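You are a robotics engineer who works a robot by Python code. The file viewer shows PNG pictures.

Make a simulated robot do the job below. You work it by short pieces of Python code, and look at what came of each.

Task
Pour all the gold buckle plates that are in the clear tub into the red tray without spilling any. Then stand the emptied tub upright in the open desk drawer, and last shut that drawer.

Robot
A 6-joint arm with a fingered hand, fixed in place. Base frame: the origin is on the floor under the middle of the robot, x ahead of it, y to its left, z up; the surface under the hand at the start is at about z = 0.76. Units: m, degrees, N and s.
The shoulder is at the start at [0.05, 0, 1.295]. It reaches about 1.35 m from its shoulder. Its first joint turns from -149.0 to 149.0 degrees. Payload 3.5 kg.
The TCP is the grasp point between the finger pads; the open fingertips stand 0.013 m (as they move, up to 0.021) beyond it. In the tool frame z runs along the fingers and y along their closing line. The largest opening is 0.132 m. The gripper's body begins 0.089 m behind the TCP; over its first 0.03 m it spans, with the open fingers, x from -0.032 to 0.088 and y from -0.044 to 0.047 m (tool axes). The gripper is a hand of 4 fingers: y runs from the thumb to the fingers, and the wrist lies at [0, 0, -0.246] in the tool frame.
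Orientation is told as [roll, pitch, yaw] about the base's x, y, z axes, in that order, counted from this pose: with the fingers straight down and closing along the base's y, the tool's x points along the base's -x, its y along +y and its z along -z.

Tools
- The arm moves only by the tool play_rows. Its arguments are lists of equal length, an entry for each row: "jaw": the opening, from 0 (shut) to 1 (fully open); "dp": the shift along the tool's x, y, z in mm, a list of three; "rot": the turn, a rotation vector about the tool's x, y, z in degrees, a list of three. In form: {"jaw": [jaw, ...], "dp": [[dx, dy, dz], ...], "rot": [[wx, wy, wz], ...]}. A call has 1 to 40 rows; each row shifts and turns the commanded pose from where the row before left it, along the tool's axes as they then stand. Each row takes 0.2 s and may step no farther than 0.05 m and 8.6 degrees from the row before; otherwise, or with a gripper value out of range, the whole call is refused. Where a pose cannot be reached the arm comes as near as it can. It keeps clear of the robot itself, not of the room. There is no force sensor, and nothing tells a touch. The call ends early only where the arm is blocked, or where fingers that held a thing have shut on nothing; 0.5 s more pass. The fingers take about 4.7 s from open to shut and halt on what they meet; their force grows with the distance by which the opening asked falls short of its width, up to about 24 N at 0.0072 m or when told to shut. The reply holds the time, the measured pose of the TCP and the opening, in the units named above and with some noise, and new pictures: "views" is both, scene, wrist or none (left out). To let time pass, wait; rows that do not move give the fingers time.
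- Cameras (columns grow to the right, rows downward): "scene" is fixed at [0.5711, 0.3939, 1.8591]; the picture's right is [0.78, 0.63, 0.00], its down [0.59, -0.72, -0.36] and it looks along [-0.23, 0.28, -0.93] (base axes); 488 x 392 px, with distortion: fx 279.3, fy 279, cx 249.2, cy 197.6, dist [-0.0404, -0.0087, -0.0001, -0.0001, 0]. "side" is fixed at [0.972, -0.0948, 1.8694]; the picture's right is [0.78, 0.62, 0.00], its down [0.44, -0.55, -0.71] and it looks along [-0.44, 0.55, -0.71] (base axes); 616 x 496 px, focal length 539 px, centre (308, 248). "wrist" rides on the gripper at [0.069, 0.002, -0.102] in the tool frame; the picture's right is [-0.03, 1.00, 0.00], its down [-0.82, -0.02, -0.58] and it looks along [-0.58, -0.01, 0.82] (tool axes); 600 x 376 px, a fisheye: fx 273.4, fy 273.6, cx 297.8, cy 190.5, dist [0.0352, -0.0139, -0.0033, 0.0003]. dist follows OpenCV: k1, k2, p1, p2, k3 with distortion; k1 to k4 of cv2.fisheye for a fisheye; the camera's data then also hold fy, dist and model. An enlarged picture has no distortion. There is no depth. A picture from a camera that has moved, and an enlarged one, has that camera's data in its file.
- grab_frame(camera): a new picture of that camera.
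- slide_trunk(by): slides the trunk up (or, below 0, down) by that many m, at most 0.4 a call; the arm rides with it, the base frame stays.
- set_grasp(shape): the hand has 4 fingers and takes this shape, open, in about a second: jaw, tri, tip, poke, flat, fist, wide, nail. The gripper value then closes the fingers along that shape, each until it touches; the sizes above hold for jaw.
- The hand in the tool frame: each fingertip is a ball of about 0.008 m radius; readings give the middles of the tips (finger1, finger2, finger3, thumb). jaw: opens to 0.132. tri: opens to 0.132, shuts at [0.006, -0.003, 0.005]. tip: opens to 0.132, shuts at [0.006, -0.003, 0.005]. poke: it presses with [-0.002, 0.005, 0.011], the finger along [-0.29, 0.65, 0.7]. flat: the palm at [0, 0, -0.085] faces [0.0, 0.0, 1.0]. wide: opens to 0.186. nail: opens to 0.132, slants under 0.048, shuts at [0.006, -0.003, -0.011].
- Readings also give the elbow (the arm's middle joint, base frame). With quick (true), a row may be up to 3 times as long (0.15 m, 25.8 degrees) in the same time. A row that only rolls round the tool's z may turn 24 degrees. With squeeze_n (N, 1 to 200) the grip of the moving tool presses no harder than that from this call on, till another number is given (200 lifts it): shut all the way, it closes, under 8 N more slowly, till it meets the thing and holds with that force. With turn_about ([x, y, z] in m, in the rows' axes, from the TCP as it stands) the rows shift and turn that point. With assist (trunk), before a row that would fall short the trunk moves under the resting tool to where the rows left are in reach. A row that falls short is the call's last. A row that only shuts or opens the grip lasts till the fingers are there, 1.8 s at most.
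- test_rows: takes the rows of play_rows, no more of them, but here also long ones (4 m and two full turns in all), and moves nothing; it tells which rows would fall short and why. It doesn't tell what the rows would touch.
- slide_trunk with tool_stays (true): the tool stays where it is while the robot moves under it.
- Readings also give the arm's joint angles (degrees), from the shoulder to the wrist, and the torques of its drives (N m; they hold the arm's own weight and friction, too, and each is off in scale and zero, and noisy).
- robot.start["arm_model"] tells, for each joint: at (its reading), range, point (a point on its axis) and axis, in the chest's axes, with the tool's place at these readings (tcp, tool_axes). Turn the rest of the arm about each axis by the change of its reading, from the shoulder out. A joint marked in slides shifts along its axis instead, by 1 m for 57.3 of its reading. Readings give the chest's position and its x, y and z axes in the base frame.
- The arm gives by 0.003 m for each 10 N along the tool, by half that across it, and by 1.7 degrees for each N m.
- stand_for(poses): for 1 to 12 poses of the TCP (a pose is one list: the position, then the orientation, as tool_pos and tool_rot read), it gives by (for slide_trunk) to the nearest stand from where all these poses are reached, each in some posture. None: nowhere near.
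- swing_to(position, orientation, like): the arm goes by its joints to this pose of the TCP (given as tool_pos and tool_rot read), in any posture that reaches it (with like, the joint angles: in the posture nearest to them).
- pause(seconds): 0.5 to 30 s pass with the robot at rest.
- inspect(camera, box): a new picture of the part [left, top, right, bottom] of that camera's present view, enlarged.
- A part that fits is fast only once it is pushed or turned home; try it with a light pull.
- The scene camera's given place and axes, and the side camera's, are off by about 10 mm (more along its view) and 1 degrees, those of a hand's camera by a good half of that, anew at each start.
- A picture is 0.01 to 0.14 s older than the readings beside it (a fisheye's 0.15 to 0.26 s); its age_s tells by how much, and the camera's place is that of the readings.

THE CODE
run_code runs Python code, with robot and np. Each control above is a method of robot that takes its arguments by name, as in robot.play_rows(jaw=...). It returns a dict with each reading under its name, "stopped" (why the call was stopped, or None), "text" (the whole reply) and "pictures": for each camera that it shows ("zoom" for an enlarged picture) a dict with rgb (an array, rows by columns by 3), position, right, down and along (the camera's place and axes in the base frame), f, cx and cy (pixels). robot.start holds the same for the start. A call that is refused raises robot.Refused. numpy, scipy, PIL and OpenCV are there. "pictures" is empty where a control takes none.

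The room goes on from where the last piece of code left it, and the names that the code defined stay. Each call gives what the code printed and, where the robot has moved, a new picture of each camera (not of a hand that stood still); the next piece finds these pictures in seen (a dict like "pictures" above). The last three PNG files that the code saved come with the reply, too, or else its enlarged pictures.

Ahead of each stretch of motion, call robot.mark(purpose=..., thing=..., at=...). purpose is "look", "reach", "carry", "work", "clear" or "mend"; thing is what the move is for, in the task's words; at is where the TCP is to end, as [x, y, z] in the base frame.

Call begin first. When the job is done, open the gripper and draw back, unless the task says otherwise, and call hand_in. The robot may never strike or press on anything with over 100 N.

Request:
begin()

```text
The code runs in /workdir/runs/start0.
clock: 0.0
tool_pos: [0.0379, 0.6346, 1.0474]
tool_rot: [0.0, 0.0, 0.1]
width: 0.1317
shape: jaw
fingertips: [[0.0173, 0.0743, 0.0053], [-0.0179, 0.0742, 0.005], [-0.0175, -0.0743, 0.0051], [0.0185, -0.0743, 0.0047]]
joint angles: [-91.1, 0.0, 5.3, 3.6, 0.0, -90.0, 1.1]
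joint torques: [-0.11, -0.02, 0.36, -0.19, 0.07, -0.01, 0.0]
elbow: [0.0378, 0.5348, 1.2966]
trunk travel left (down, up): [-0.96, 0.01]
chest position: [-0.0005, -0.0001, 1.2951]
chest axes: [[1.0, 0.0, 0.0], [0.0, 1.0, 0.0], [0.0, 0.0, 1.0]]
at 0 s; pictures: scene, wrist, side
```

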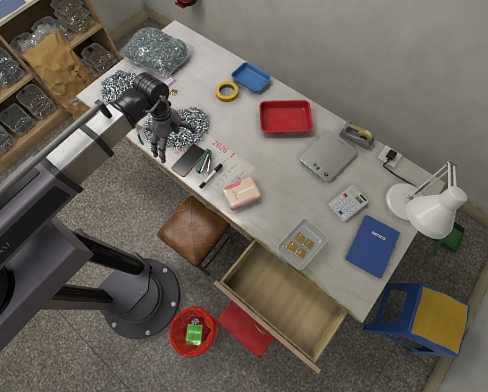

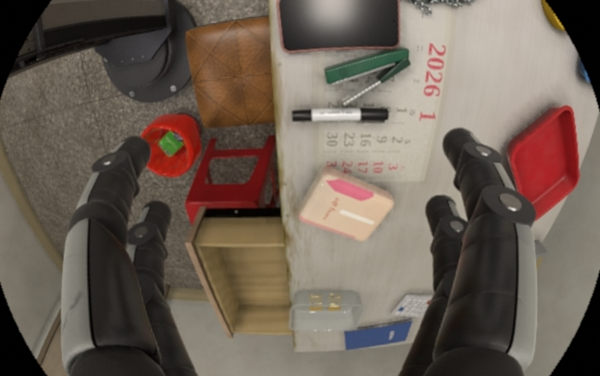

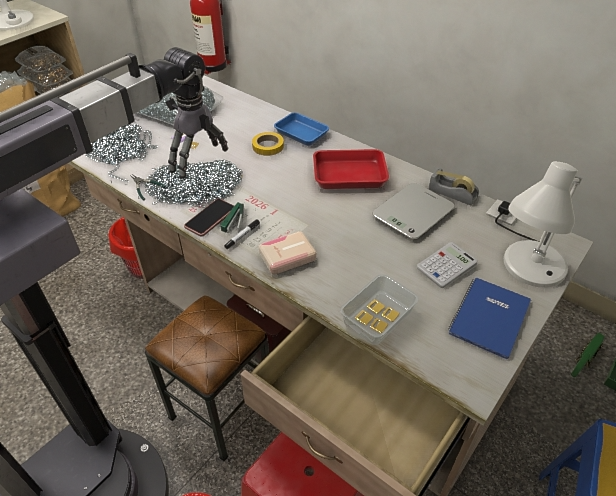

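```python
import json
print({k:v for k,v in robot.start.items() if k not in('pictures',)})
for k,p in robot.start['pictures'].items():
    print(k,{a:b for a,b in p.items() if a!='rgb'})
r=robot.inspect(camera='side',box=[320,255,440,355]); Z1=r['pictures']['zoom']
r=robot.inspect(camera='scene',box=[260,205,350,285]); Z2=r['pictures']['zoom']
print({a:b for a,b in Z1.items() if a!='rgb'},Z1['rgb'].shape)
print({a:b for a,b in Z2.items() if a!='rgb'},Z2['rgb'].shape)
```

```text
{'stopped': None, 'text': 'clock: 0.0\ntool_pos: [0.0379, 0.6346, 1.0474]\ntool_rot: [0.0, 0.0, 0.1]\nwidth: 0.1317\nshape: jaw\nfingertips: [[0.0173, 0.0743, 0.0053], [-0.0179, 0.0742, 0.005], [-0.0175, -0.0743, 0.0051], [0.0185, -0.0743, 0.0047]]\njoint angles: [-91.1, 0.0, 5.3, 3.6, 0.0, -90.0, 1.1]\njoint torques: [-0.11, -0.02, 0.36, -0.19, 0.07, -0.01, 0.0]\nelbow: [0.0378, 0.5348, 1.2966]\ntrunk travel left (down, up): [-0.96, 0.01]\nchest position: [-0.0005, -0.0001, 1.2951]\nchest axes: [[1.0, 0.0, 0.0], [0.0, 1.0, 0.0], [0.0, 0.0, 1.0]]', 'clock': 0.0, 'tool_pos': [0.0379, 0.6346, 1.0474], 'tool_rot': [0.0, 0.0, 0.1], 'width': 0.1317, 'shape': 'jaw', 'fingertips': [[0.0173, 0.0743, 0.0053], [-0.0179, 0.0742, 0.005], [-0.0175, -0.0743, 0.0051], [0.0185, -0.0743, 0.0047]], 'joint angles': [-91.1, 0.0, 5.3, 3.6, 0.0, -90.0, 1.1], 'joint torques': [-0.11, -0.02, 0.36, -0.19, 0.07, -0.01, 0.0], 'elbow': [0.0378, 0.5348, 1.2966], 'trunk travel left (down, up)': [-0.96, 0.01], 'chest position': [-0.0005, -0.0001, 1.2951], 'chest axes': [[1.0, 0.0, 0.0], [0.0, 1.0, 0.0], [0.0, 0.0, 1.0]], 'arm_model': {'at': [-91.15, 0.0, 5.3, 3.56, 0.0, -90.0, 1.14], 'range': [[-147.0, 147.0], [0.0, 0.0], [0.0, 18.0], [0.0, 18.0], [-164.0, 164.0], [-115.0, 115.0], [-172.0, 172.0]], 'point': [[0.05, 0.0, -0.11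], [0.05, 0.0, 0.0], [0.041, 0.4523, 0.0], [0.0393, 0.5344, 0.0], [0.0393, 0.5344, 0.0], [0.0373, 0.6344, 0.0], [0.0373, 0.6344, -0.065]], 'axis': [[0.0, 0.0, -1.0], [0.0, 0.0, 0.0], [-0.02, 0.9998, 0.0], [-0.02, 0.9998, 0.0], [-0.02, 0.9998, 0.0], [0.9998, 0.02, 0.0], [0.0, 0.0, -1.0]], 'slides': [False, False, True, True, False, False, False], 'tcp': [0.0373, 0.6344, -0.2463], 'tool_axes': [[-1.0, -0.0001, 0.0], [-0.0001, 1.0, 0.0], [0.0, 0.0, -1.0]]}}
scene {'position': array([0.5711, 0.3939, 1.8591]), 'right': array([0.7753, 0.6316, 0.    ]), 'down': array([ 0.5883, -0.7221, -0.364 ]), 'along': array([-0.2299,  0.2822, -0.9314]), 'f': 279.3, 'cx': 249.2, 'cy': 197.6, 'fy': 279.0, 'dist': array([-0.0404, -0.0087, -0.0001, -0.0001,  0.    ]), 'model': 'radial', 'age_s': 0.102}
wrist {'position': array([-0.0327,  0.637 ,  1.1503]), 'right': array([2.530e-02, 9.997e-01, 7.000e-04]), 'down': array([ 0.8155, -0.021 ,  0.5783]), 'along': array([ 0.5782, -0.014 , -0.8158]), 'f': 273.4, 'cx': 297.8, 'cy': 190.5, 'fy': 273.6, 'dist': array([ 0.0352, -0.0139, -0.0033,  0.0003]), 'model': 'fisheye', 'age_s': 0.255}
side {'position': array([ 0.972 , -0.0948,  1.8694]), 'right': array([0.783, 0.622, 0.   ]), 'down': array([ 0.4398, -0.5537, -0.7071]), 'along': array([-0.4398,  0.5537, -0.7071]), 'f': 539.0, 'cx': 308.0, 'cy': 248.0, 'age_s': 0.096}
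{'position': array([ 0.972 , -0.0948,  1.8694]), 'right': array([0.783, 0.622, 0.   ]), 'down': array([ 0.4398, -0.5537, -0.7071]), 'along': array([-0.4398,  0.5537, -0.7071]), 'f': 2673.5, 'cx': -49.1, 'cy': -34.7, 'age_s': 0.096} (496, 616, 3)
{'position': array([0.5711, 0.3939, 1.8591]), 'right': array([0.7753, 0.6316, 0.    ]), 'down': array([ 0.5883, -0.7221, -0.364 ]), 'along': array([-0.2299,  0.2822, -0.9314]), 'f': 1352.2, 'cx': -28.6, 'cy': -36.1, 'age_s': 0.102} (392, 488, 3)
at 0 s; pictures: 002_zoom.png, 003_zoom.png
```

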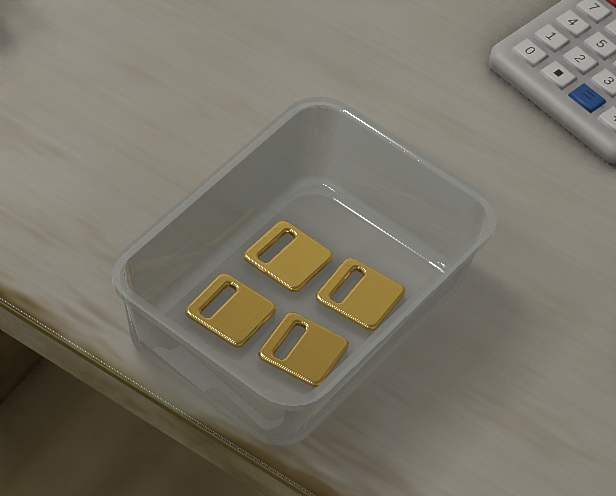

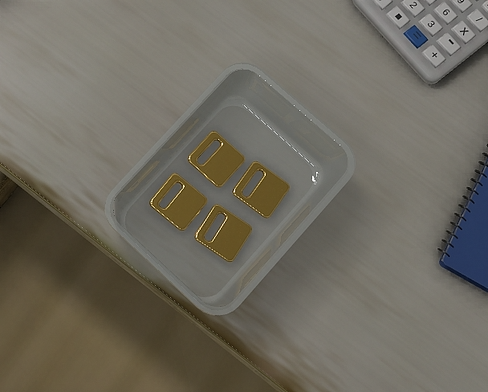

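```python
from PIL import Image, ImageDraw
import cv2
def ray(p,u,v):
    if p.get('model')=='fisheye':
        K=np.array([[p['f'],0,p['cx']],[0,p['fy'],p['cy']],[0,0,1]])
        x,y=cv2.fisheye.undistortPoints(np.array([[[u,v]]],float),K,np.array(p['dist'])).ravel()
    elif p.get('model')=='radial':
        K=np.array([[p['f'],0,p['cx']],[0,p['fy'],p['cy']],[0,0,1]])
        x,y=cv2.undistortPoints(np.array([[[u,v]]],float),K,np.array(p['dist'])).ravel()
    else:
        x=(u-p['cx'])/p['f'];y=(v-p['cy'])/p['f']
    d=x*np.array(p['right'])+y*np.array(p['down'])+np.array(p['along'])
    return np.array(p['position']),d/np.linalg.norm(d)
def onz(p,u,v,z):
    o,d=ray(p,u,v); return o+d*(z-o[2])/d[2]
def tri(*obs):
    A=np.zeros((3,3));b=np.zeros(3);R=[ray(*o) for o in obs]
    for o,d in R:
        M=np.eye(3)-np.outer(d,d);A+=M;b+=M@o
    X=np.linalg.solve(A,b)
    return X,[float(np.linalg.norm(np.cross(X-o,d))) for o,d in R]
def proj(p,X):
    X=np.atleast_2d(X)-np.array(p['position'])
    c=np.stack([X@p['right'],X@p['down'],X@p['along']],1)
    if p.get('model')=='fisheye':
        K=np.array([[p['f'],0,p['cx']],[0,p['fy'],p['cy']],[0,0,1]])
        return cv2.fisheye.projectPoints(c.reshape(-1,1,3),np.zeros(3),np.zeros(3),K,np.array(p['dist']))[0].reshape(-1,2)
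    if p.get('model')=='radial':
        K=np.array([[p['f'],0,p['cx']],[0,p['fy'],p['cy']],[0,0,1]])
        return cv2.projectPoints(c.reshape(-1,1,3),np.zeros(3),np.zeros(3),K,np.array(p['dist']))[0].reshape(-1,2)
    return np.stack([p['cx']+p['f']*c[:,0]/c[:,2],p['cy']+p['f']*c[:,1]/c[:,2]],1)
def zoom(cam,box):
    return robot.inspect(camera=cam,box=box)['pictures']['zoom']
def save(p,name,s=2):
    im=Image.fromarray(p['rgb'].astype(np.uint8)); im=im.resize((im.width*s,im.height*s),Image.LANCZOS); im.save(name)
np.set_printoptions(precision=4,suppress=True)
Z3=zoom('side',[300,130,400,210]); Z4=zoom('scene',[245,85,325,150])
```

```text
at 0 s; pictures: 004_zoom.png, 005_zoom.png
```

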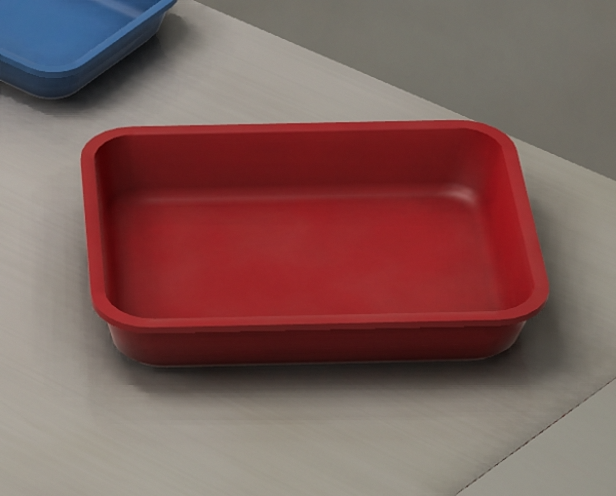

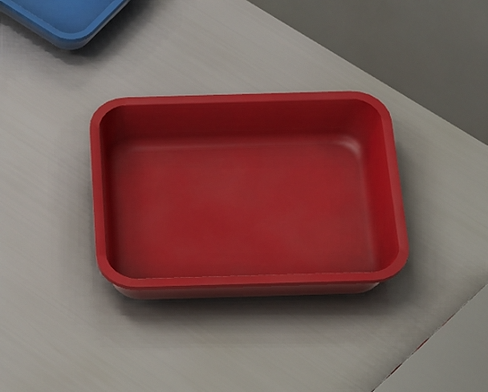

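```python
Z5=zoom('side',[230,296,480,496]); Z6=zoom('scene',[200,230,385,380])
```

```text
at 0 s; pictures: 006_zoom.png, 007_zoom.png
```

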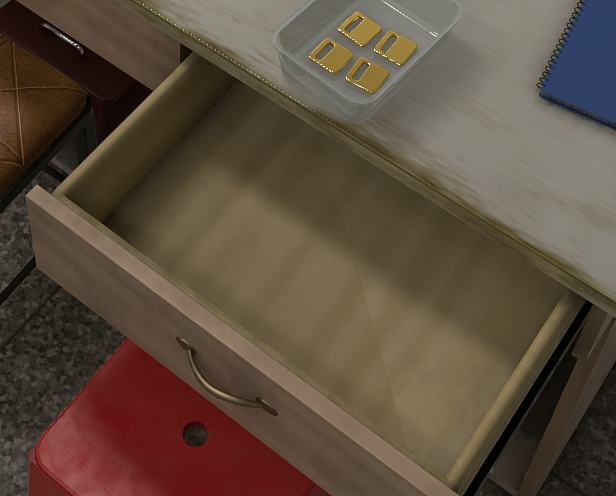

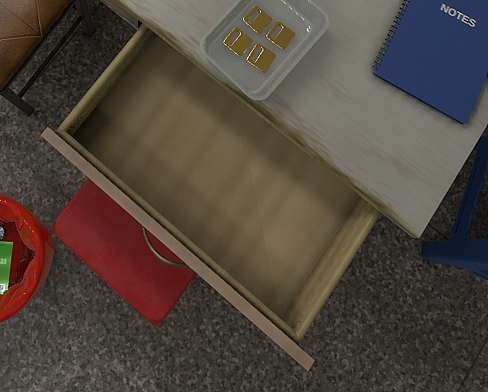

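```python
Z7=zoom('side',[140,90,260,186]); Z8=zoom('scene',[125,95,215,168]); Z9=zoom('wrist',[260,270,400,358])
```

```text
at 0 s; pictures: 008_zoom.png, 009_zoom.png, 010_zoom.png
```

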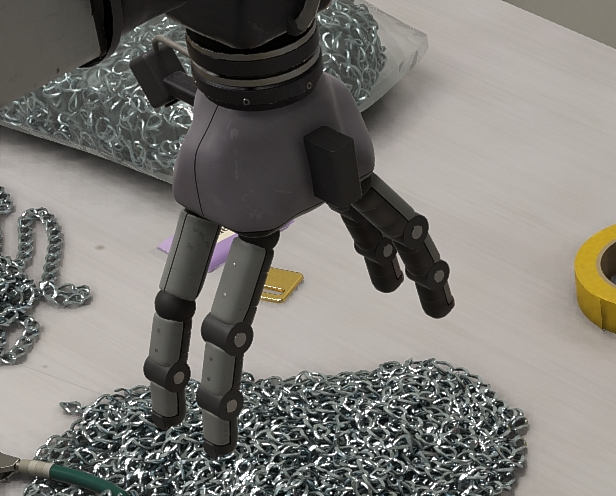

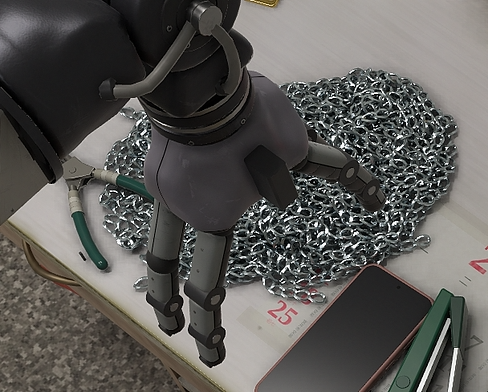

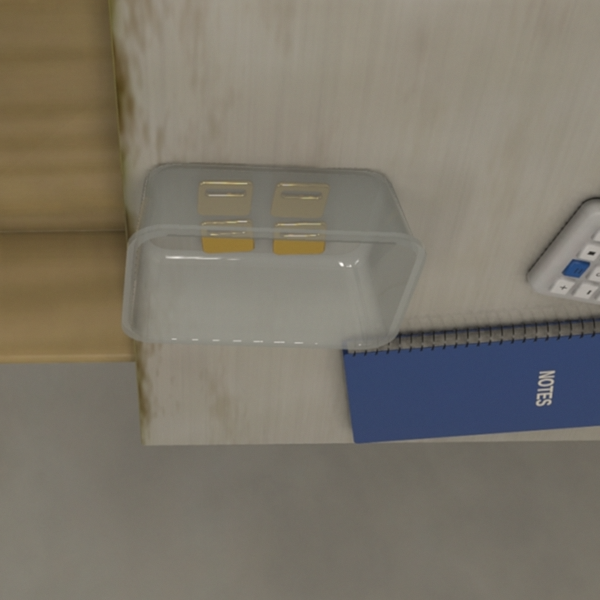

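```python
S0=robot.start['pictures']
for n,a,b,c in [('A',(277,246),(210,151),(299,196)),('B',(349,284),(255,181),(299,235)),('C',(218,300),(172,191),(226,194)),('D',(291,340),(215,222),(228,233))]:
    print(n,tri((Z1,*a),(Z2,*b)),tri((Z1,*a),(Z2,*b),(Z9,*c)))
print('corner',tri((Z6,420,238),(Z9,143,445),(S0['side'],487,420)))
from scipy.spatial.transform import Rotation as Rot
R0=np.diag([-1.,1,-1])
def Rof(rpy): return Rot.from_euler('xyz',rpy,degrees=True).as_matrix()@R0
def rpyof(R): return Rot.from_matrix(R@R0.T).as_euler('xyz',degrees=True)
st=robot.start
tips=np.array(st['tool_pos'])+np.array(st['fingertips'])@Rof(st['tool_rot']).T
print(tips,proj(Z7,tips),proj(Z8,tips), proj(S0['wrist'],tips))
Za=zoom('side',[175,180,325,300]); Zb=zoom('scene',[165,125,275,215]); Zc=zoom('wrist',[270,20,470,250])
```

```text
A (array([0.554 , 0.7177, 0.7642]), [0.005446986752295038, 0.005446986752294875]) (array([0.5564, 0.7132, 0.7759]), [0.007298633396292297, 0.004943163220310376, 0.0026432541062385794])
B (array([0.5971, 0.7209, 0.7629]), [0.005475452968109796, 0.005475452968109731]) (array([0.5994, 0.7154, 0.7769]), [0.00775893789341211, 0.005091884681134186, 0.003049490359594671])
C (array([0.5488, 0.6717, 0.7601]), [0.006026277401124095, 0.006026277401124093]) (array([0.5521, 0.6659, 0.7758]), [0.008393471160491002, 0.005888260369289435, 0.0030518550684599643])
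D (array([0.5915, 0.6744, 0.7582]), [0.005086924118778891, 0.005086924118778996]) (array([0.5948, 0.6675, 0.7767]), [0.008281439193985355, 0.0053733331935510486, 0.0036767452977565667])
corner (array([0.9265, 0.5998, 0.774 ]), [0.0051770558448312924, 0.00383011745441675, 0.007880653995868033])
[[0.0205 0.7089 1.0421]
 [0.0557 0.7088 1.0424]
 [0.0555 0.5603 1.0423]
 [0.0195 0.5603 1.0427]] [[394.0763 280.7163]
 [442.1202 304.4098]
 [227.1293 441.9769]
 [177.1756 413.6186]] [[322.3102 165.798 ]
 [360.6853 193.7673]
 [198.1569 347.6583]
 [158.1804 315.9112]] [[449.7924 147.3951]
 [433.141  205.4394]
 [163.4715 210.5404]
 [142.6671 153.4276]]
at 0 s; pictures: 011_zoom.png, 012_zoom.png, 013_zoom.png
```

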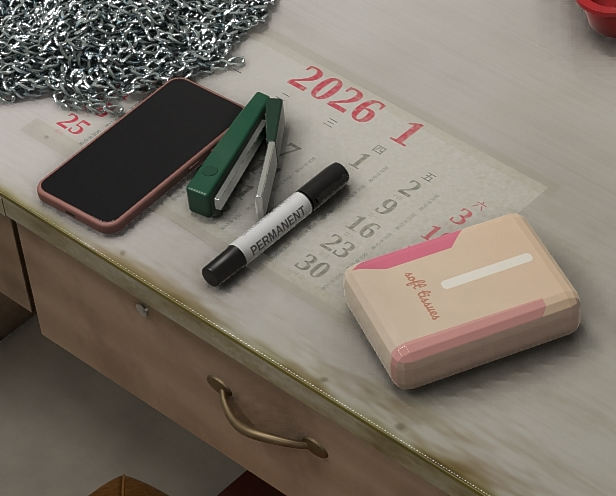

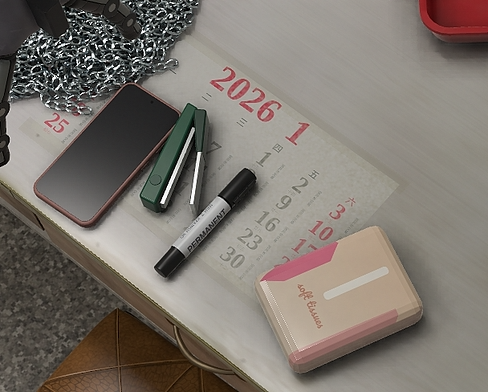

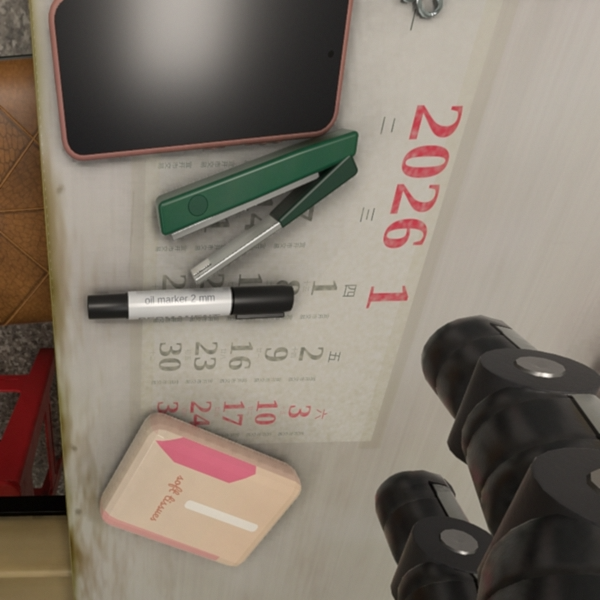

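```python
Zd=zoom('side',[400,230,560,370]); Ze=zoom('scene',[315,175,425,285]); Zf=zoom('wrist',[335,280,445,360])
```

```text
at 0 s; pictures: 014_zoom.png, 015_zoom.png, 016_zoom.png
```

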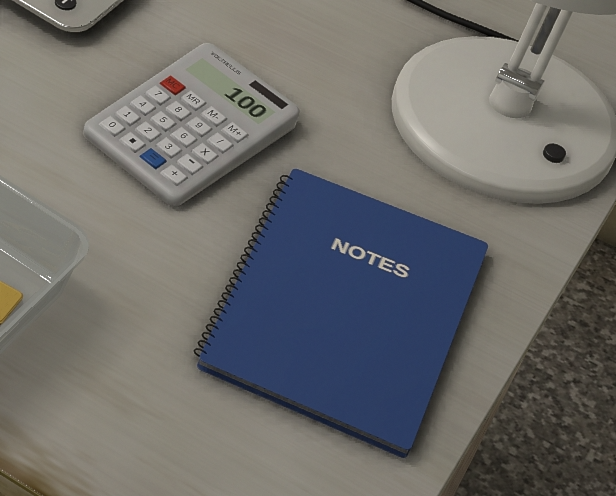

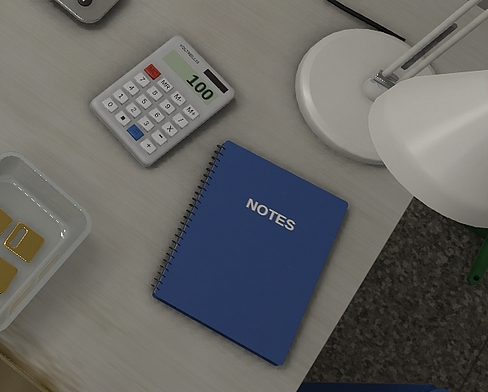

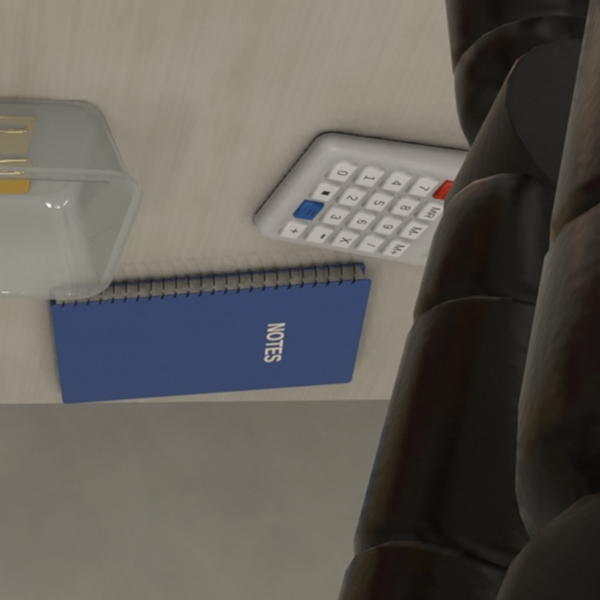

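```python
Zg=zoom('wrist',[480,90,600,230]); Zh=zoom('wrist',[170,195,310,345]); Zi=zoom('side',[225,305,345,425])
```

```text
at 0 s; pictures: 017_zoom.png, 018_zoom.png, 019_zoom.png
```

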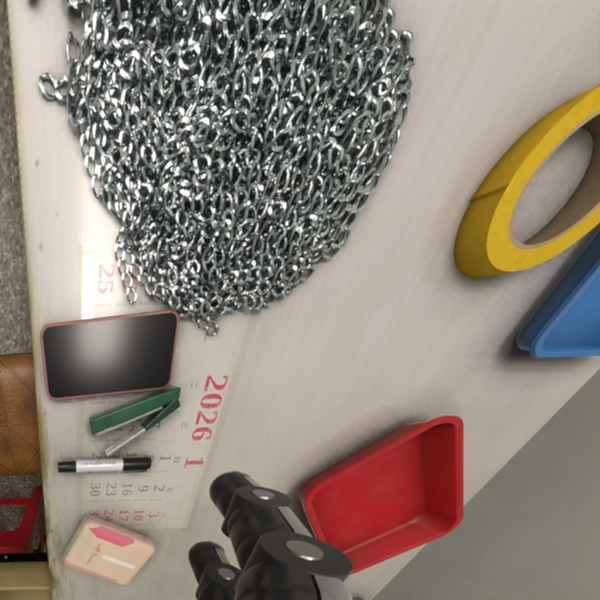

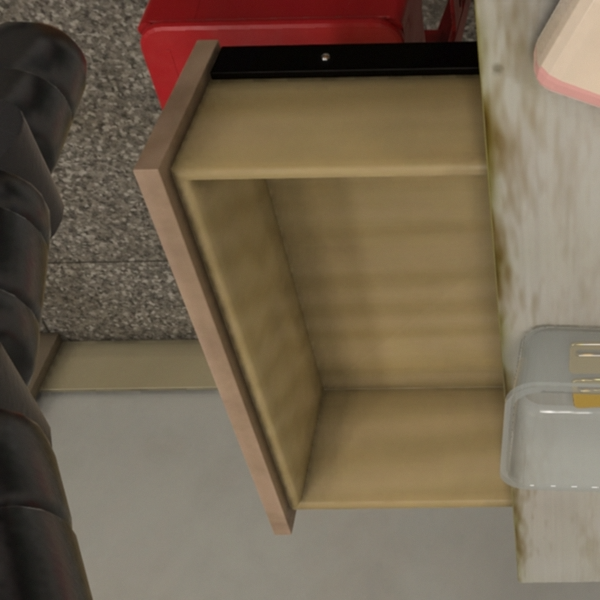

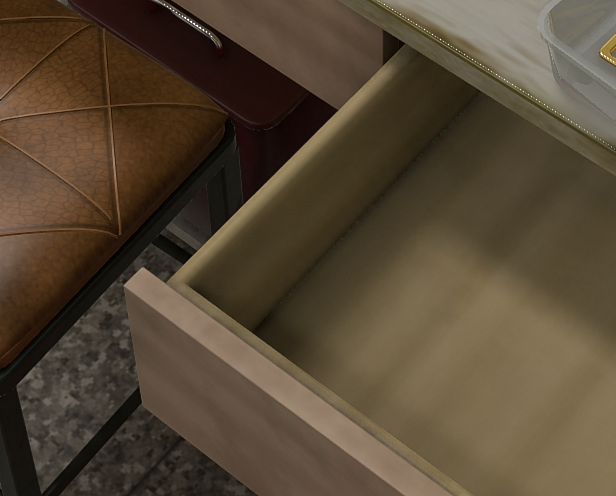

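```python
from scipy.optimize import least_squares
for z in (Z1,Z3,Z5,Z7,Za,Zd,Zi,S0['side']): z['cam']='side'
for z in (Z2,Z4,Z6,Z8,Zb,Ze,S0['scene']): z['cam']='scene'
for z in (Z9,Zc,Zf,Zg,Zh,S0['wrist']): z['cam']='wrist'; z['Rt']=Rof(st['tool_rot'])
F={
 'cal':([(Za,546,184),(Zb,399,183),(Zc,373,442)],'t'),
 'c0':([(Za,327,92),(Zb,237,88),(Zc,428,159)],'t'),
 'c30':([(Za,320,268),(Zb,238,262),(Zc,170,364)],'t'),
 'c9':([(Za,386,207),(Zb,284,203),(Zc,276,354)],'t'),
 'c5':([(Za,428,178),(Zb,314,175),(Zc,334,357)],'t'),
 'c4':([(Za,379,149),(Zb,274,149),(Zc,350,291)],'t'),
 'c3':([(Za,331,122),(Zb,243,123),(Zc,367,214)],'t'),
 's1':([(Za,443,286),(Zb,325,295),(Zc,186,504)],None),
 's2':([(Za,531,257),(Zb,387,270),(Zc,257,528)],None),
 'stb':([(Za,210,169),(Zb,155,180),(Zc,197,205)],None),
 'A':([(Z1,277,246),(Z2,210,151),(Z9,299,196)],'p'),
 'B':([(Z1,349,284),(Z2,255,181),(Z9,299,235)],'p'),
 'C':([(Z1,218,300),(Z2,172,191),(Z9,226,194)],'p'),
 'D':([(Z1,291,340),(Z2,215,222),(Z9,228,233)],'p'),
 'blue':([(Zd,153,157),(Ze,135,131),(Zf,308,210)],None),
 'k0':([(Zd,112,124),(Ze,110,104),(Zf,342,173)],None),
 'k9':([(Zd,199,125),(Ze,168,111),(Zf,387,227)],None),
 'T':([(Zd,372,258),(Ze,271,215),(Zf,274,344)],None),
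 'nbfr':([(Zd,410,450),(Ze,283,364),(Zf,64,402)],None),
 'nbbr':([(Zd,488,244),(Ze,348,203),(Zf,351,381)],None),
 'dfl':([(Zi,124,286),(Z6,41,135),(Zh,134,169)],'d'),
 'dbl':([(Zi,142,267),(Z6,48,127),(Zh,159,168)],'d'),
 'dfr':([(Z6,308,371),(Zh,273,533)],'d'),
 'dbr':([(Z6,314,361),(Zh,291,533)],'d'),
 'dlow':([(Zi,142,404),(Zh,197,40)],None),
 'corner':([(Z6,420,238),(Z9,143,445)],'t'),
}
KN=[(Z7,388,279,tips[0]),(Z7,436,303,tips[1]),(Z7,219,443,tips[2]),(Z7,167,415,tips[3]),(Z8,372,198,tips[1]),(Z8,210,352,tips[2]),(Z8,170,322,tips[3])]
CI={'side':0,'scene':1,'wrist':2}
CP=np.zeros((3,6))
def cor(p,cp=None):
    cp=CP if cp is None else cp
    c=cp[CI[p['cam']]]; t=c[:3]; w=c[3:]
    if p['cam']=='wrist': t=p['Rt']@t; w=p['Rt']@w
    R=Rot.from_rotvec(w).as_matrix(); q=dict(p)
    q['position']=np.array(p['position'])+t
    for k in('right','down','along'): q[k]=R@np.array(p[k])
    return q
def BA(verbose=True):
    global CP,PT,ZL
    names=list(F); X0=np.array([tri(*F[n][0])[0] for n in names])
    def res(x):
        cp=x[:18].reshape(3,6); zl=dict(zip('tpd',x[18:21])); X=x[21:].reshape(-1,3); r=[]
        for i,s in enumerate([1,1,.55]):
            r+=list(cp[i,:3]/(0.008*s))+list(cp[i,3:]/(np.radians(.7)*s))
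        for n,P in zip(names,X):
            for p,u,v in F[n][0]: r+=list((proj(cor(p,cp),P)[0]-[u,v])/1.5)
            if F[n][1]: r.append((P[2]-zl[F[n][1]])/0.0007)
        for p,u,v,P in KN: r+=list((proj(cor(p,cp),P)[0]-[u,v])/4)
        return np.array(r)
    s=least_squares(res,np.r_[CP.ravel(),.76,.765,.72,X0.ravel()],loss='soft_l1',f_scale=1.5,x_scale=0.01)
    CP=s.x[:18].reshape(3,6); ZL=s.x[18:21]; PT=dict(zip(names,s.x[21:].reshape(-1,3)))
    print(CP[:,:3],np.degrees(CP[:,3:]),ZL,s.cost)
    cov=np.linalg.inv(s.jac.T@s.jac); print('sd',np.sqrt(np.diag(cov))[18:21])
    if verbose:
        for n in names: print(n,PT[n],[np.round(proj(cor(p),PT[n])[0]-[u,v],1).tolist() for p,u,v in F[n][0]])
        print([np.round(proj(cor(p),P)[0]-[u,v],1).tolist() for p,u,v,P in KN])
BA()
```

```text
[[ 0.0005  0.0073 -0.0045]
 [ 0.004  -0.0058  0.0033]
 [-0.0048  0.0007  0.0077]] [[-0.0289  0.064   0.0633]
 [-0.0627  0.6063 -0.2144]
 [ 0.1367  0.6535  0.0882]] [0.7603 0.7677 0.7239] 24.716203675146293
sd [0.0046 0.0046 0.0047]
cal [0.2216 0.8548 0.7607] [[1.3, 1.0], [-0.4, -0.1], [-0.1, -1.7]]
c0 [0.0178 0.8365 0.76  ] [[-0.5, -4.6], [0.9, 0.7], [-0.6, 0.2]]
c30 [0.1499 0.6857 0.7603] [[-0.1, 1.1], [-0.4, -1.7], [0.2, 0.5]]
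c9 [0.1438 0.7637 0.7602] [[0.3, -0.2], [-0.5, -0.4], [-0.3, 0.3]]
c5 [0.1471 0.8072 0.7602] [[0.6, -0.7], [-0.7, 0.1], [-0.4, 0.1]]
c4 [0.0973 0.8073 0.7604] [[-0.6, 0.2], [2.7, -0.6], [-0.6, -0.5]]
c3 [0.0485 0.8078 0.7602] [[-0.2, 0.5], [-1.2, -0.4], [0.7, 0.7]]
s1 [0.2543 0.6996 0.798 ] [[-0.1, -0.4], [-0.1, 1.0], [0.4, -0.1]]
s2 [0.2829 0.7597 0.7964] [[-0.0, 0.2], [0.5, -1.0], [-0.7, -0.0]]
stb [0.0356 0.694  0.7853] [[-0.8, 0.6], [0.1, -0.5], [0.5, 0.4]]
A [0.5517 0.7136 0.7677] [[-0.4, 0.3], [-0.6, 0.8], [1.5, 0.5]]
B [0.595  0.7158 0.7678] [[-0.1, 0.1], [-0.6, 1.2], [1.3, -0.0]]
C [0.5475 0.666  0.7677] [[0.5, -1.2], [-0.7, 2.2], [0.1, -0.4]]
D [0.5907 0.6677 0.7677] [[-0.3, -1.4], [1.1, 2.8], [-0.1, -0.8]]
blue [0.6291 0.9028 0.7742] [[-0.5, 0.7], [-0.1, 0.4], [0.7, 0.3]]
k0 [0.5873 0.9131 0.7753] [[-0.1, 0.5], [-0.2, -0.2], [0.2, 0.2]]
k9 [0.6424 0.9517 0.778 ] [[0.4, 0.8], [-0.4, -4.5], [-0.4, 0.3]]
T [0.8034 0.9159 0.7727] [[-0.3, 0.4], [0.5, -0.8], [-0.2, 0.1]]
nbfr [0.8944 0.7776 0.7714] [[0.1, 0.2], [-0.6, 0.2], [0.4, 0.2]]
nbbr [0.8648 0.9839 0.7711] [[0.3, -0.2], [0.1, -0.9], [-0.7, -0.1]]
dfl [0.4018 0.364  0.7238] [[0.0, 0.1], [0.3, -0.6], [-0.3, 0.1]]
dbl [0.4014 0.3803 0.7238] [[0.5, -0.0], [0.0, -1.1], [-0.8, 0.1]]
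dfr [0.9008 0.361  0.724 ] [[-0.1, 0.3], [0.2, -0.4]]
dbr [0.9012 0.3777 0.7239] [[0.8, -0.3], [-0.5, -0.4]]
dlow [0.4015 0.3634 0.5871] [[0.4, -0.1], [-0.4, -0.2]]
corner [0.924  0.5996 0.7603] [[0.2, -0.2], [-0.2, -0.1]]
[[-1.0, 1.4], [-0.9, 1.2], [-0.6, -0.6], [1.4, -1.1], [-0.1, 1.3], [2.0, 0.6], [2.3, -0.4]]
at 0 s; pictures: none, as the robot has not moved
```

```python
def rrect(cx,cy,z,a,b,r,yaw,n=12):
    P=[]
    for k,(sx,sy) in enumerate([(1,1),(-1,1),(-1,-1),(1,-1)]):
        for t in np.linspace(k*90,k*90+90,n):
            P.append([sx*(a-r)+r*np.cos(np.radians(t)),sy*(b-r)+r*np.sin(np.radians(t))])
    P=np.array(P);c,s=np.cos(np.radians(yaw)),np.sin(np.radians(yaw))
    return np.c_[cx+c*P[:,0]-s*P[:,1],cy+s*P[:,0]+c*P[:,1],np.full(len(P),z)]
def sd_rr(P,cx,cy,a,b,r,yaw):
    c,s=np.cos(np.radians(yaw)),np.sin(np.radians(yaw))
    x=c*(P[0]-cx)+s*(P[1]-cy);y=-s*(P[0]-cx)+c*(P[1]-cy)
    q=np.abs([x,y])-[a-r,b-r]
    return np.linalg.norm(np.maximum(q,0))+min(q.max(),0)-r
def fitrr(obs,x0):
    def res(x): return [sd_rr(onz(cor(p),u,v,x[2]),x[0],x[1],*x[3:])*1000 for p,pts in obs for u,v in pts]
    s=least_squares(res,x0,x_scale=[.01]*6+[1],loss='soft_l1');print(s.x,np.round(s.fun,1));return s.x
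def overlay(p,curves,name,s=2,gain=1.0):
    im=Image.fromarray(np.clip(p['rgb']*gain,0,255).astype(np.uint8)); im=im.resize((im.width*s,im.height*s),Image.LANCZOS);d=ImageDraw.Draw(im)
    for C,col in zip(curves,['lime','cyan','yellow','magenta','white','orange']*5):
        uv=(proj(cor(p),C)+.5)*s
        if len(uv)==1: d.ellipse([uv[0,0]-3,uv[0,1]-3,uv[0,0]+3,uv[0,1]+3],outline=col)
        else: d.line([tuple(a) for a in np.r_[uv,uv[:1]]],fill=col,width=1)
    im.save(name)
tub=fitrr([(Z1,[(112,275),(122,256),(205,180),(288,107),(315,97),(340,102),(410,146),(483,192),(496,215),(490,235),(408,316),(325,395),(295,408),(270,403),(195,350),(122,296)]),
 (Z2,[(106,210),(112,193),(168,130),(224,70),(241,63),(258,68),(303,108),(348,149),(355,166),(349,182),(292,247),(236,308),(217,315),(200,309),(155,267),(111,225)]),
 (Z9,[(127,245),(150,226),(280,229),(400,233),(426,252),(411,293),(396,333),(370,348),(260,345),(145,342),(122,322)])],[.57,.70,.81,.06,.08,.02,0])
tray=fitrr([(Z3,[(81,160),(125,127),(300,123),(465,120),(515,147),(533,220),(549,290),(510,320),(320,324),(140,328),(92,297),(86,230)]),
 (Z4,[(90,125),(120,98),(240,94),(355,91),(391,118),(400,185),(409,250),(375,281),(250,284),(130,287),(97,260),(94,190)]),
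 (Zg,[(463,430),(463,470),(462,520),(410,549),(362,569),(303,495),(315,474),(380,439),(440,418)])],[.22,1.07,.80,.11,.08,.02,38])
overlay(Z1,[rrect(*tub)],'o1.png',gain=1.4);overlay(Z9,[rrect(*tub)],'o2.png',gain=1.2);overlay(Zg,[rrect(*tray)],'o3.png')
```

```text
[ 0.5807  0.6894  0.8141  0.0644  0.0889  0.0219 -4.7206] [-0.4 -1.4 -0.   0.2  0.9  0.9  0.8  1.1 -0.2 -0.7 -0.4 -1.2 -0.5 -0.3
 -0.5 -0.9 -0.4 -1.6 -0.6 -0.9 -0.9 -0.7 -2.1 -2.8 -0.1  1.4  0.9 -0.7
  0.4  1.1  0.7  0.3  0.4  5.   4.7  4.8  0.9 -0.2 -0.1  1.1 -0.1  1.2
 -0.3]
[ 0.1747  1.1379  0.7962  0.1203  0.0901  0.0041 40.3989] [ 0.7  0.1  0.6  0.3 -1.5 -0.7 -0.6 -0.4 -0.4 -0.3 -0.2  0.5 -0.5  0.3
  1.2  1.2  0.6  0.7  1.   0.6  0.4  0.2 -0.9 -1.2 -2.1 -1.7 -2.4  0.
  0.1  0.  20.9 17.6 -1.8]
at 0 s; pictures: o1.png, o2.png, o3.png
```

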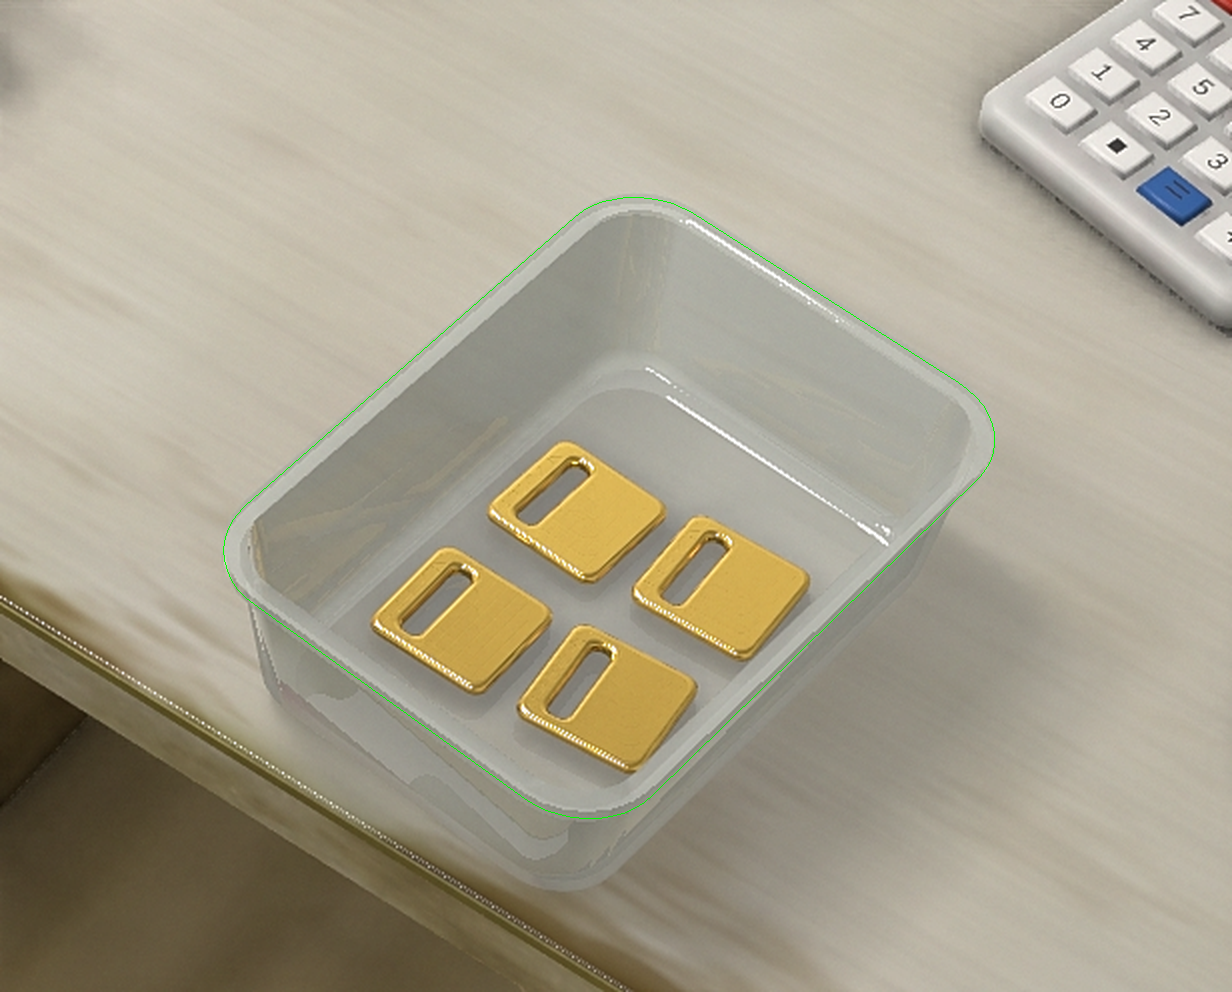

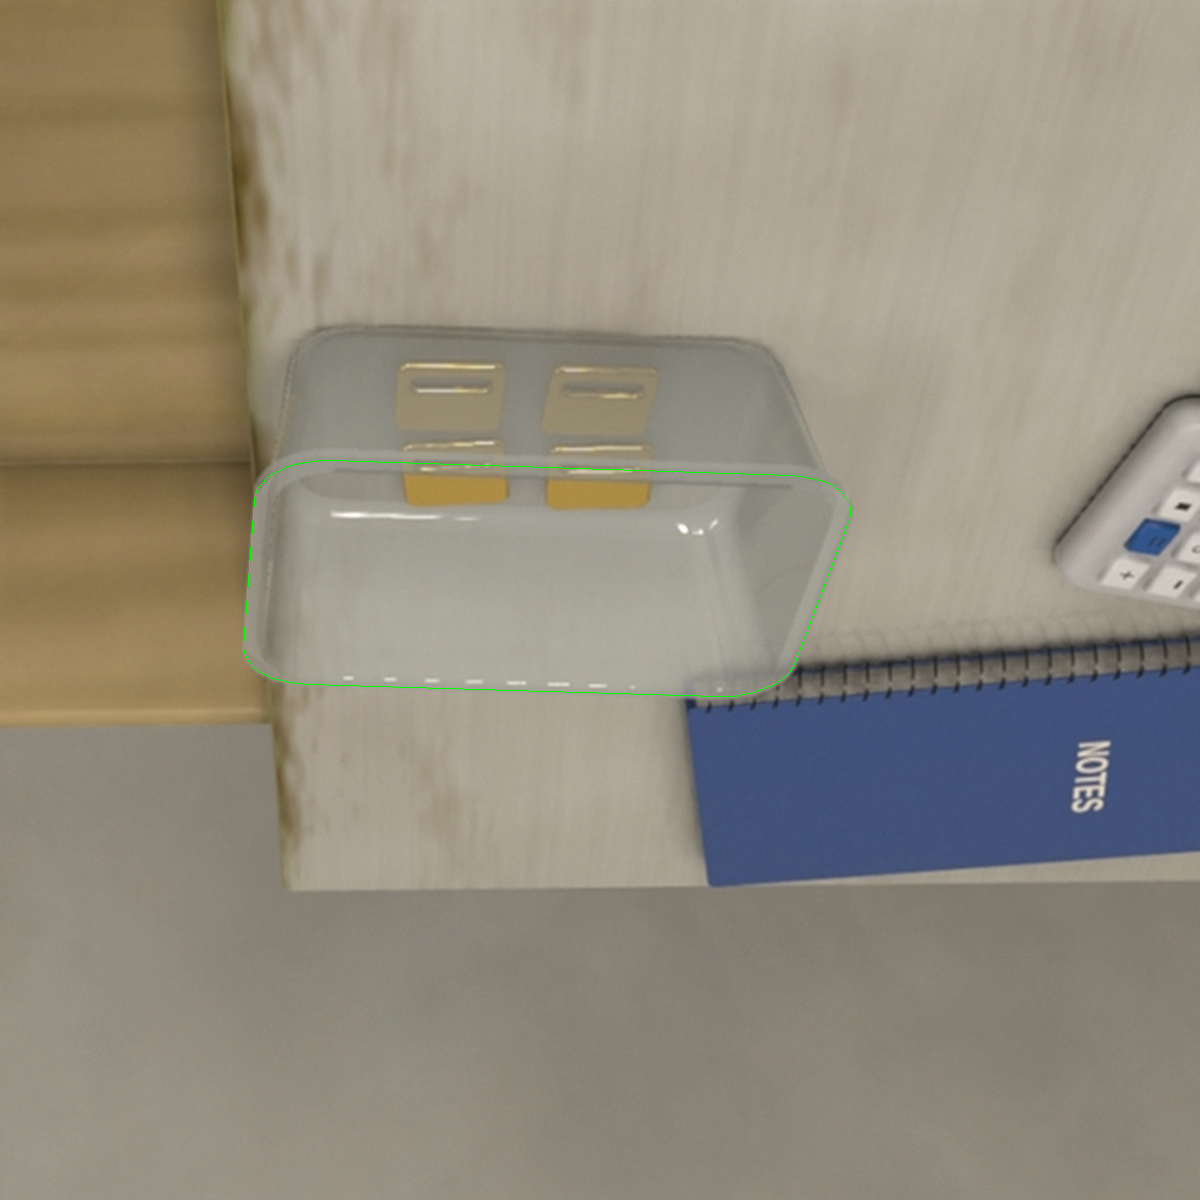

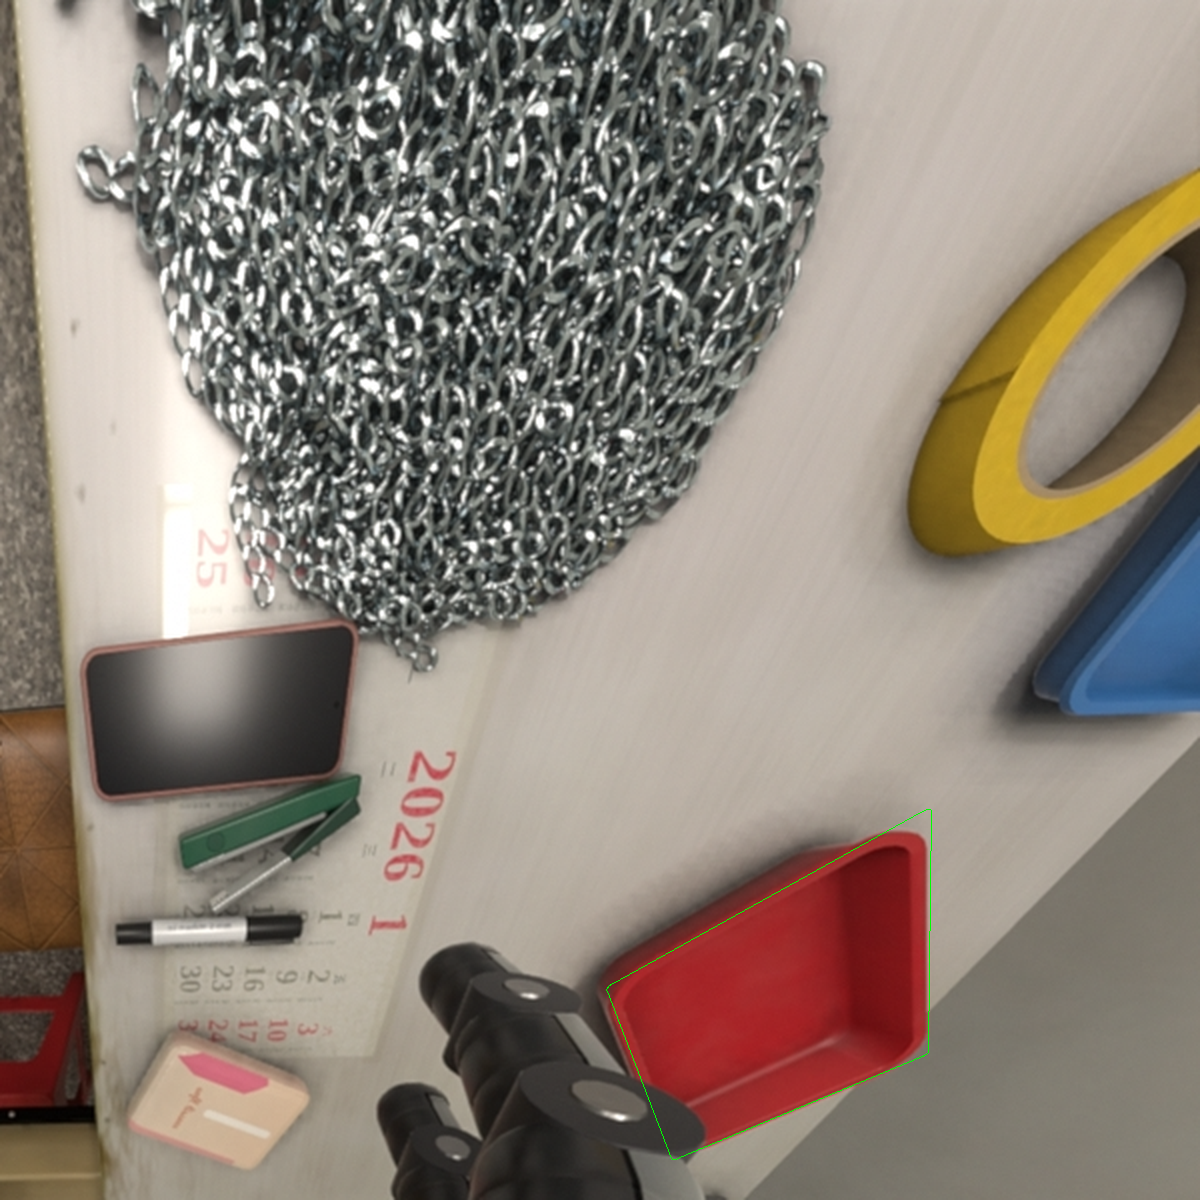

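```python
def onp(p,u,v,ax,val):
    o,d=ray(cor(p),u,v); return o+d*(val-o[ax])/d[ax]
def T(*obs): return tri(*[(cor(p),u,v) for p,u,v in obs])
p0=np.array(st['tool_pos']);Rs=Rof(st['tool_rot'])
for n,obs in [('f3 mid',[(Z7,238,340),(Z8,217,299)]),('f3 dist',[(Z7,230,405),(Z8,216,336)]),('f2 dist',[(Z7,438,275),(Z8,371,187),(Zc,458,541)]),('f2 mid',[(Z7,418,231),(Z8,351,171)]),('f1 dist',[(Z7,387,250),(Zc,540,367)]),('th dist',[(Z7,178,377),(Z8,175,306)])]:
    X,e=T(*obs); print(n,Rs.T@(X-p0),np.round(e,4), Rs.T@(onp(*obs[0],0,0.067 if n[1] in '23' else 0.031)-p0))
print('floor corner',T((Zh,322,390),(Z6,280,320)), onp(Zh,322,390,0,0.868))
print('inner top fr',T((Zh,300,503),(Z6,295,330)),'inner top fl',T((Zh,190,180),(Z6,66,130),(Zi,187,284)))
print('floor left edge',onp(Zi,258,330,0,0.432),onp(Zi,478,93,0,0.432))
print('desk edge',[onp(Zh,u,v,2,0.76) for u,v in [(477,20),(490,190),(502,370),(519,580)]])
print('tub base',[onp(Z9,u,v,2,0.762) for u,v in [(165,163),(260,166),(365,169),(145,180),(388,183)]])
print('tub base',[onp(Z1,u,v,2,0.762) for u,v in [(138,355),(200,400),(265,440),(305,436),(458,288)]])
print('handle',onp(Z5,186,345,1,0.363),onp(Z5,266,406,1,0.363),T((Z5,210,388),(Z6,158,255)))
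def zoom(cam,box):
    z=robot.inspect(camera=cam,box=box)['pictures']['zoom']; z['cam']=cam
    if cam=='wrist': z['Rt']=Rof(last['tool_rot'])
    return z
last=st
Zj=zoom('side',[0,20,260,300]); Zk=zoom('scene',[0,60,220,360]); Zl=zoom('side',[110,30,240,135])
```

```text
f3 mid [-0.0284 -0.0586 -0.0508] [0.0006 0.0006] [-0.029  -0.0597 -0.0519]
f3 dist [-0.0259 -0.0693 -0.0183] [0.0001 0.0001] [-0.029  -0.0715 -0.021 ]
f2 dist [-0.018   0.0774 -0.0086] [0.0023 0.002  0.0009] [-0.0292  0.0689 -0.0204]
f2 mid [-0.029   0.0596 -0.0511] [0.0002 0.0002] [-0.0292  0.0596 -0.0511]
f1 dist [ 0.022   0.0802 -0.007 ] [0.0014 0.0014] [ 0.0068  0.0685 -0.0207]
th dist [ 0.009  -0.0706 -0.0196] [0.0002 0.0002] [ 0.007  -0.0721 -0.0214]
floor corner (array([0.8641, 0.3892, 0.5988]), [0.000948850484047329, 0.000948850484047342]) [0.868  0.3891 0.5966]
inner top fr (array([0.8609, 0.3918, 0.7156]), [0.00043148807333304455, 0.0004314880733332156]) inner top fl (array([0.4251, 0.3927, 0.7127]), [0.0007188033499752634, 0.0010816759193479838, 0.0005109561141011683])
floor left edge [0.432  0.4405 0.606 ] [0.432  0.6724 0.6123]
desk edge [array([0.2584, 0.6003, 0.76  ]), array([0.388 , 0.6002, 0.76  ]), array([0.5774, 0.5989, 0.76  ]), array([0.9192, 0.5994, 0.76  ])]
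tub base [array([0.5226, 0.6276, 0.762 ]), array([0.5271, 0.6875, 0.762 ]), array([0.5318, 0.7539, 0.762 ]), array([0.5401, 0.6144, 0.762 ]), array([0.5471, 0.7701, 0.762 ])]
tub base [array([0.5336, 0.6147, 0.762 ]), array([0.5742, 0.6114, 0.762 ]), array([0.6132, 0.6116, 0.762 ]), array([0.6274, 0.6259, 0.762 ]), array([0.6388, 0.7533, 0.762 ])]
handle [0.6045 0.363  0.6676] [0.6985 0.363  0.6671] (array([0.6509, 0.3423, 0.675 ]), [0.0010794310659172019, 0.0010794310659172682])
at 0 s; pictures: 020_zoom.png, 021_zoom.png, 022_zoom.png
```

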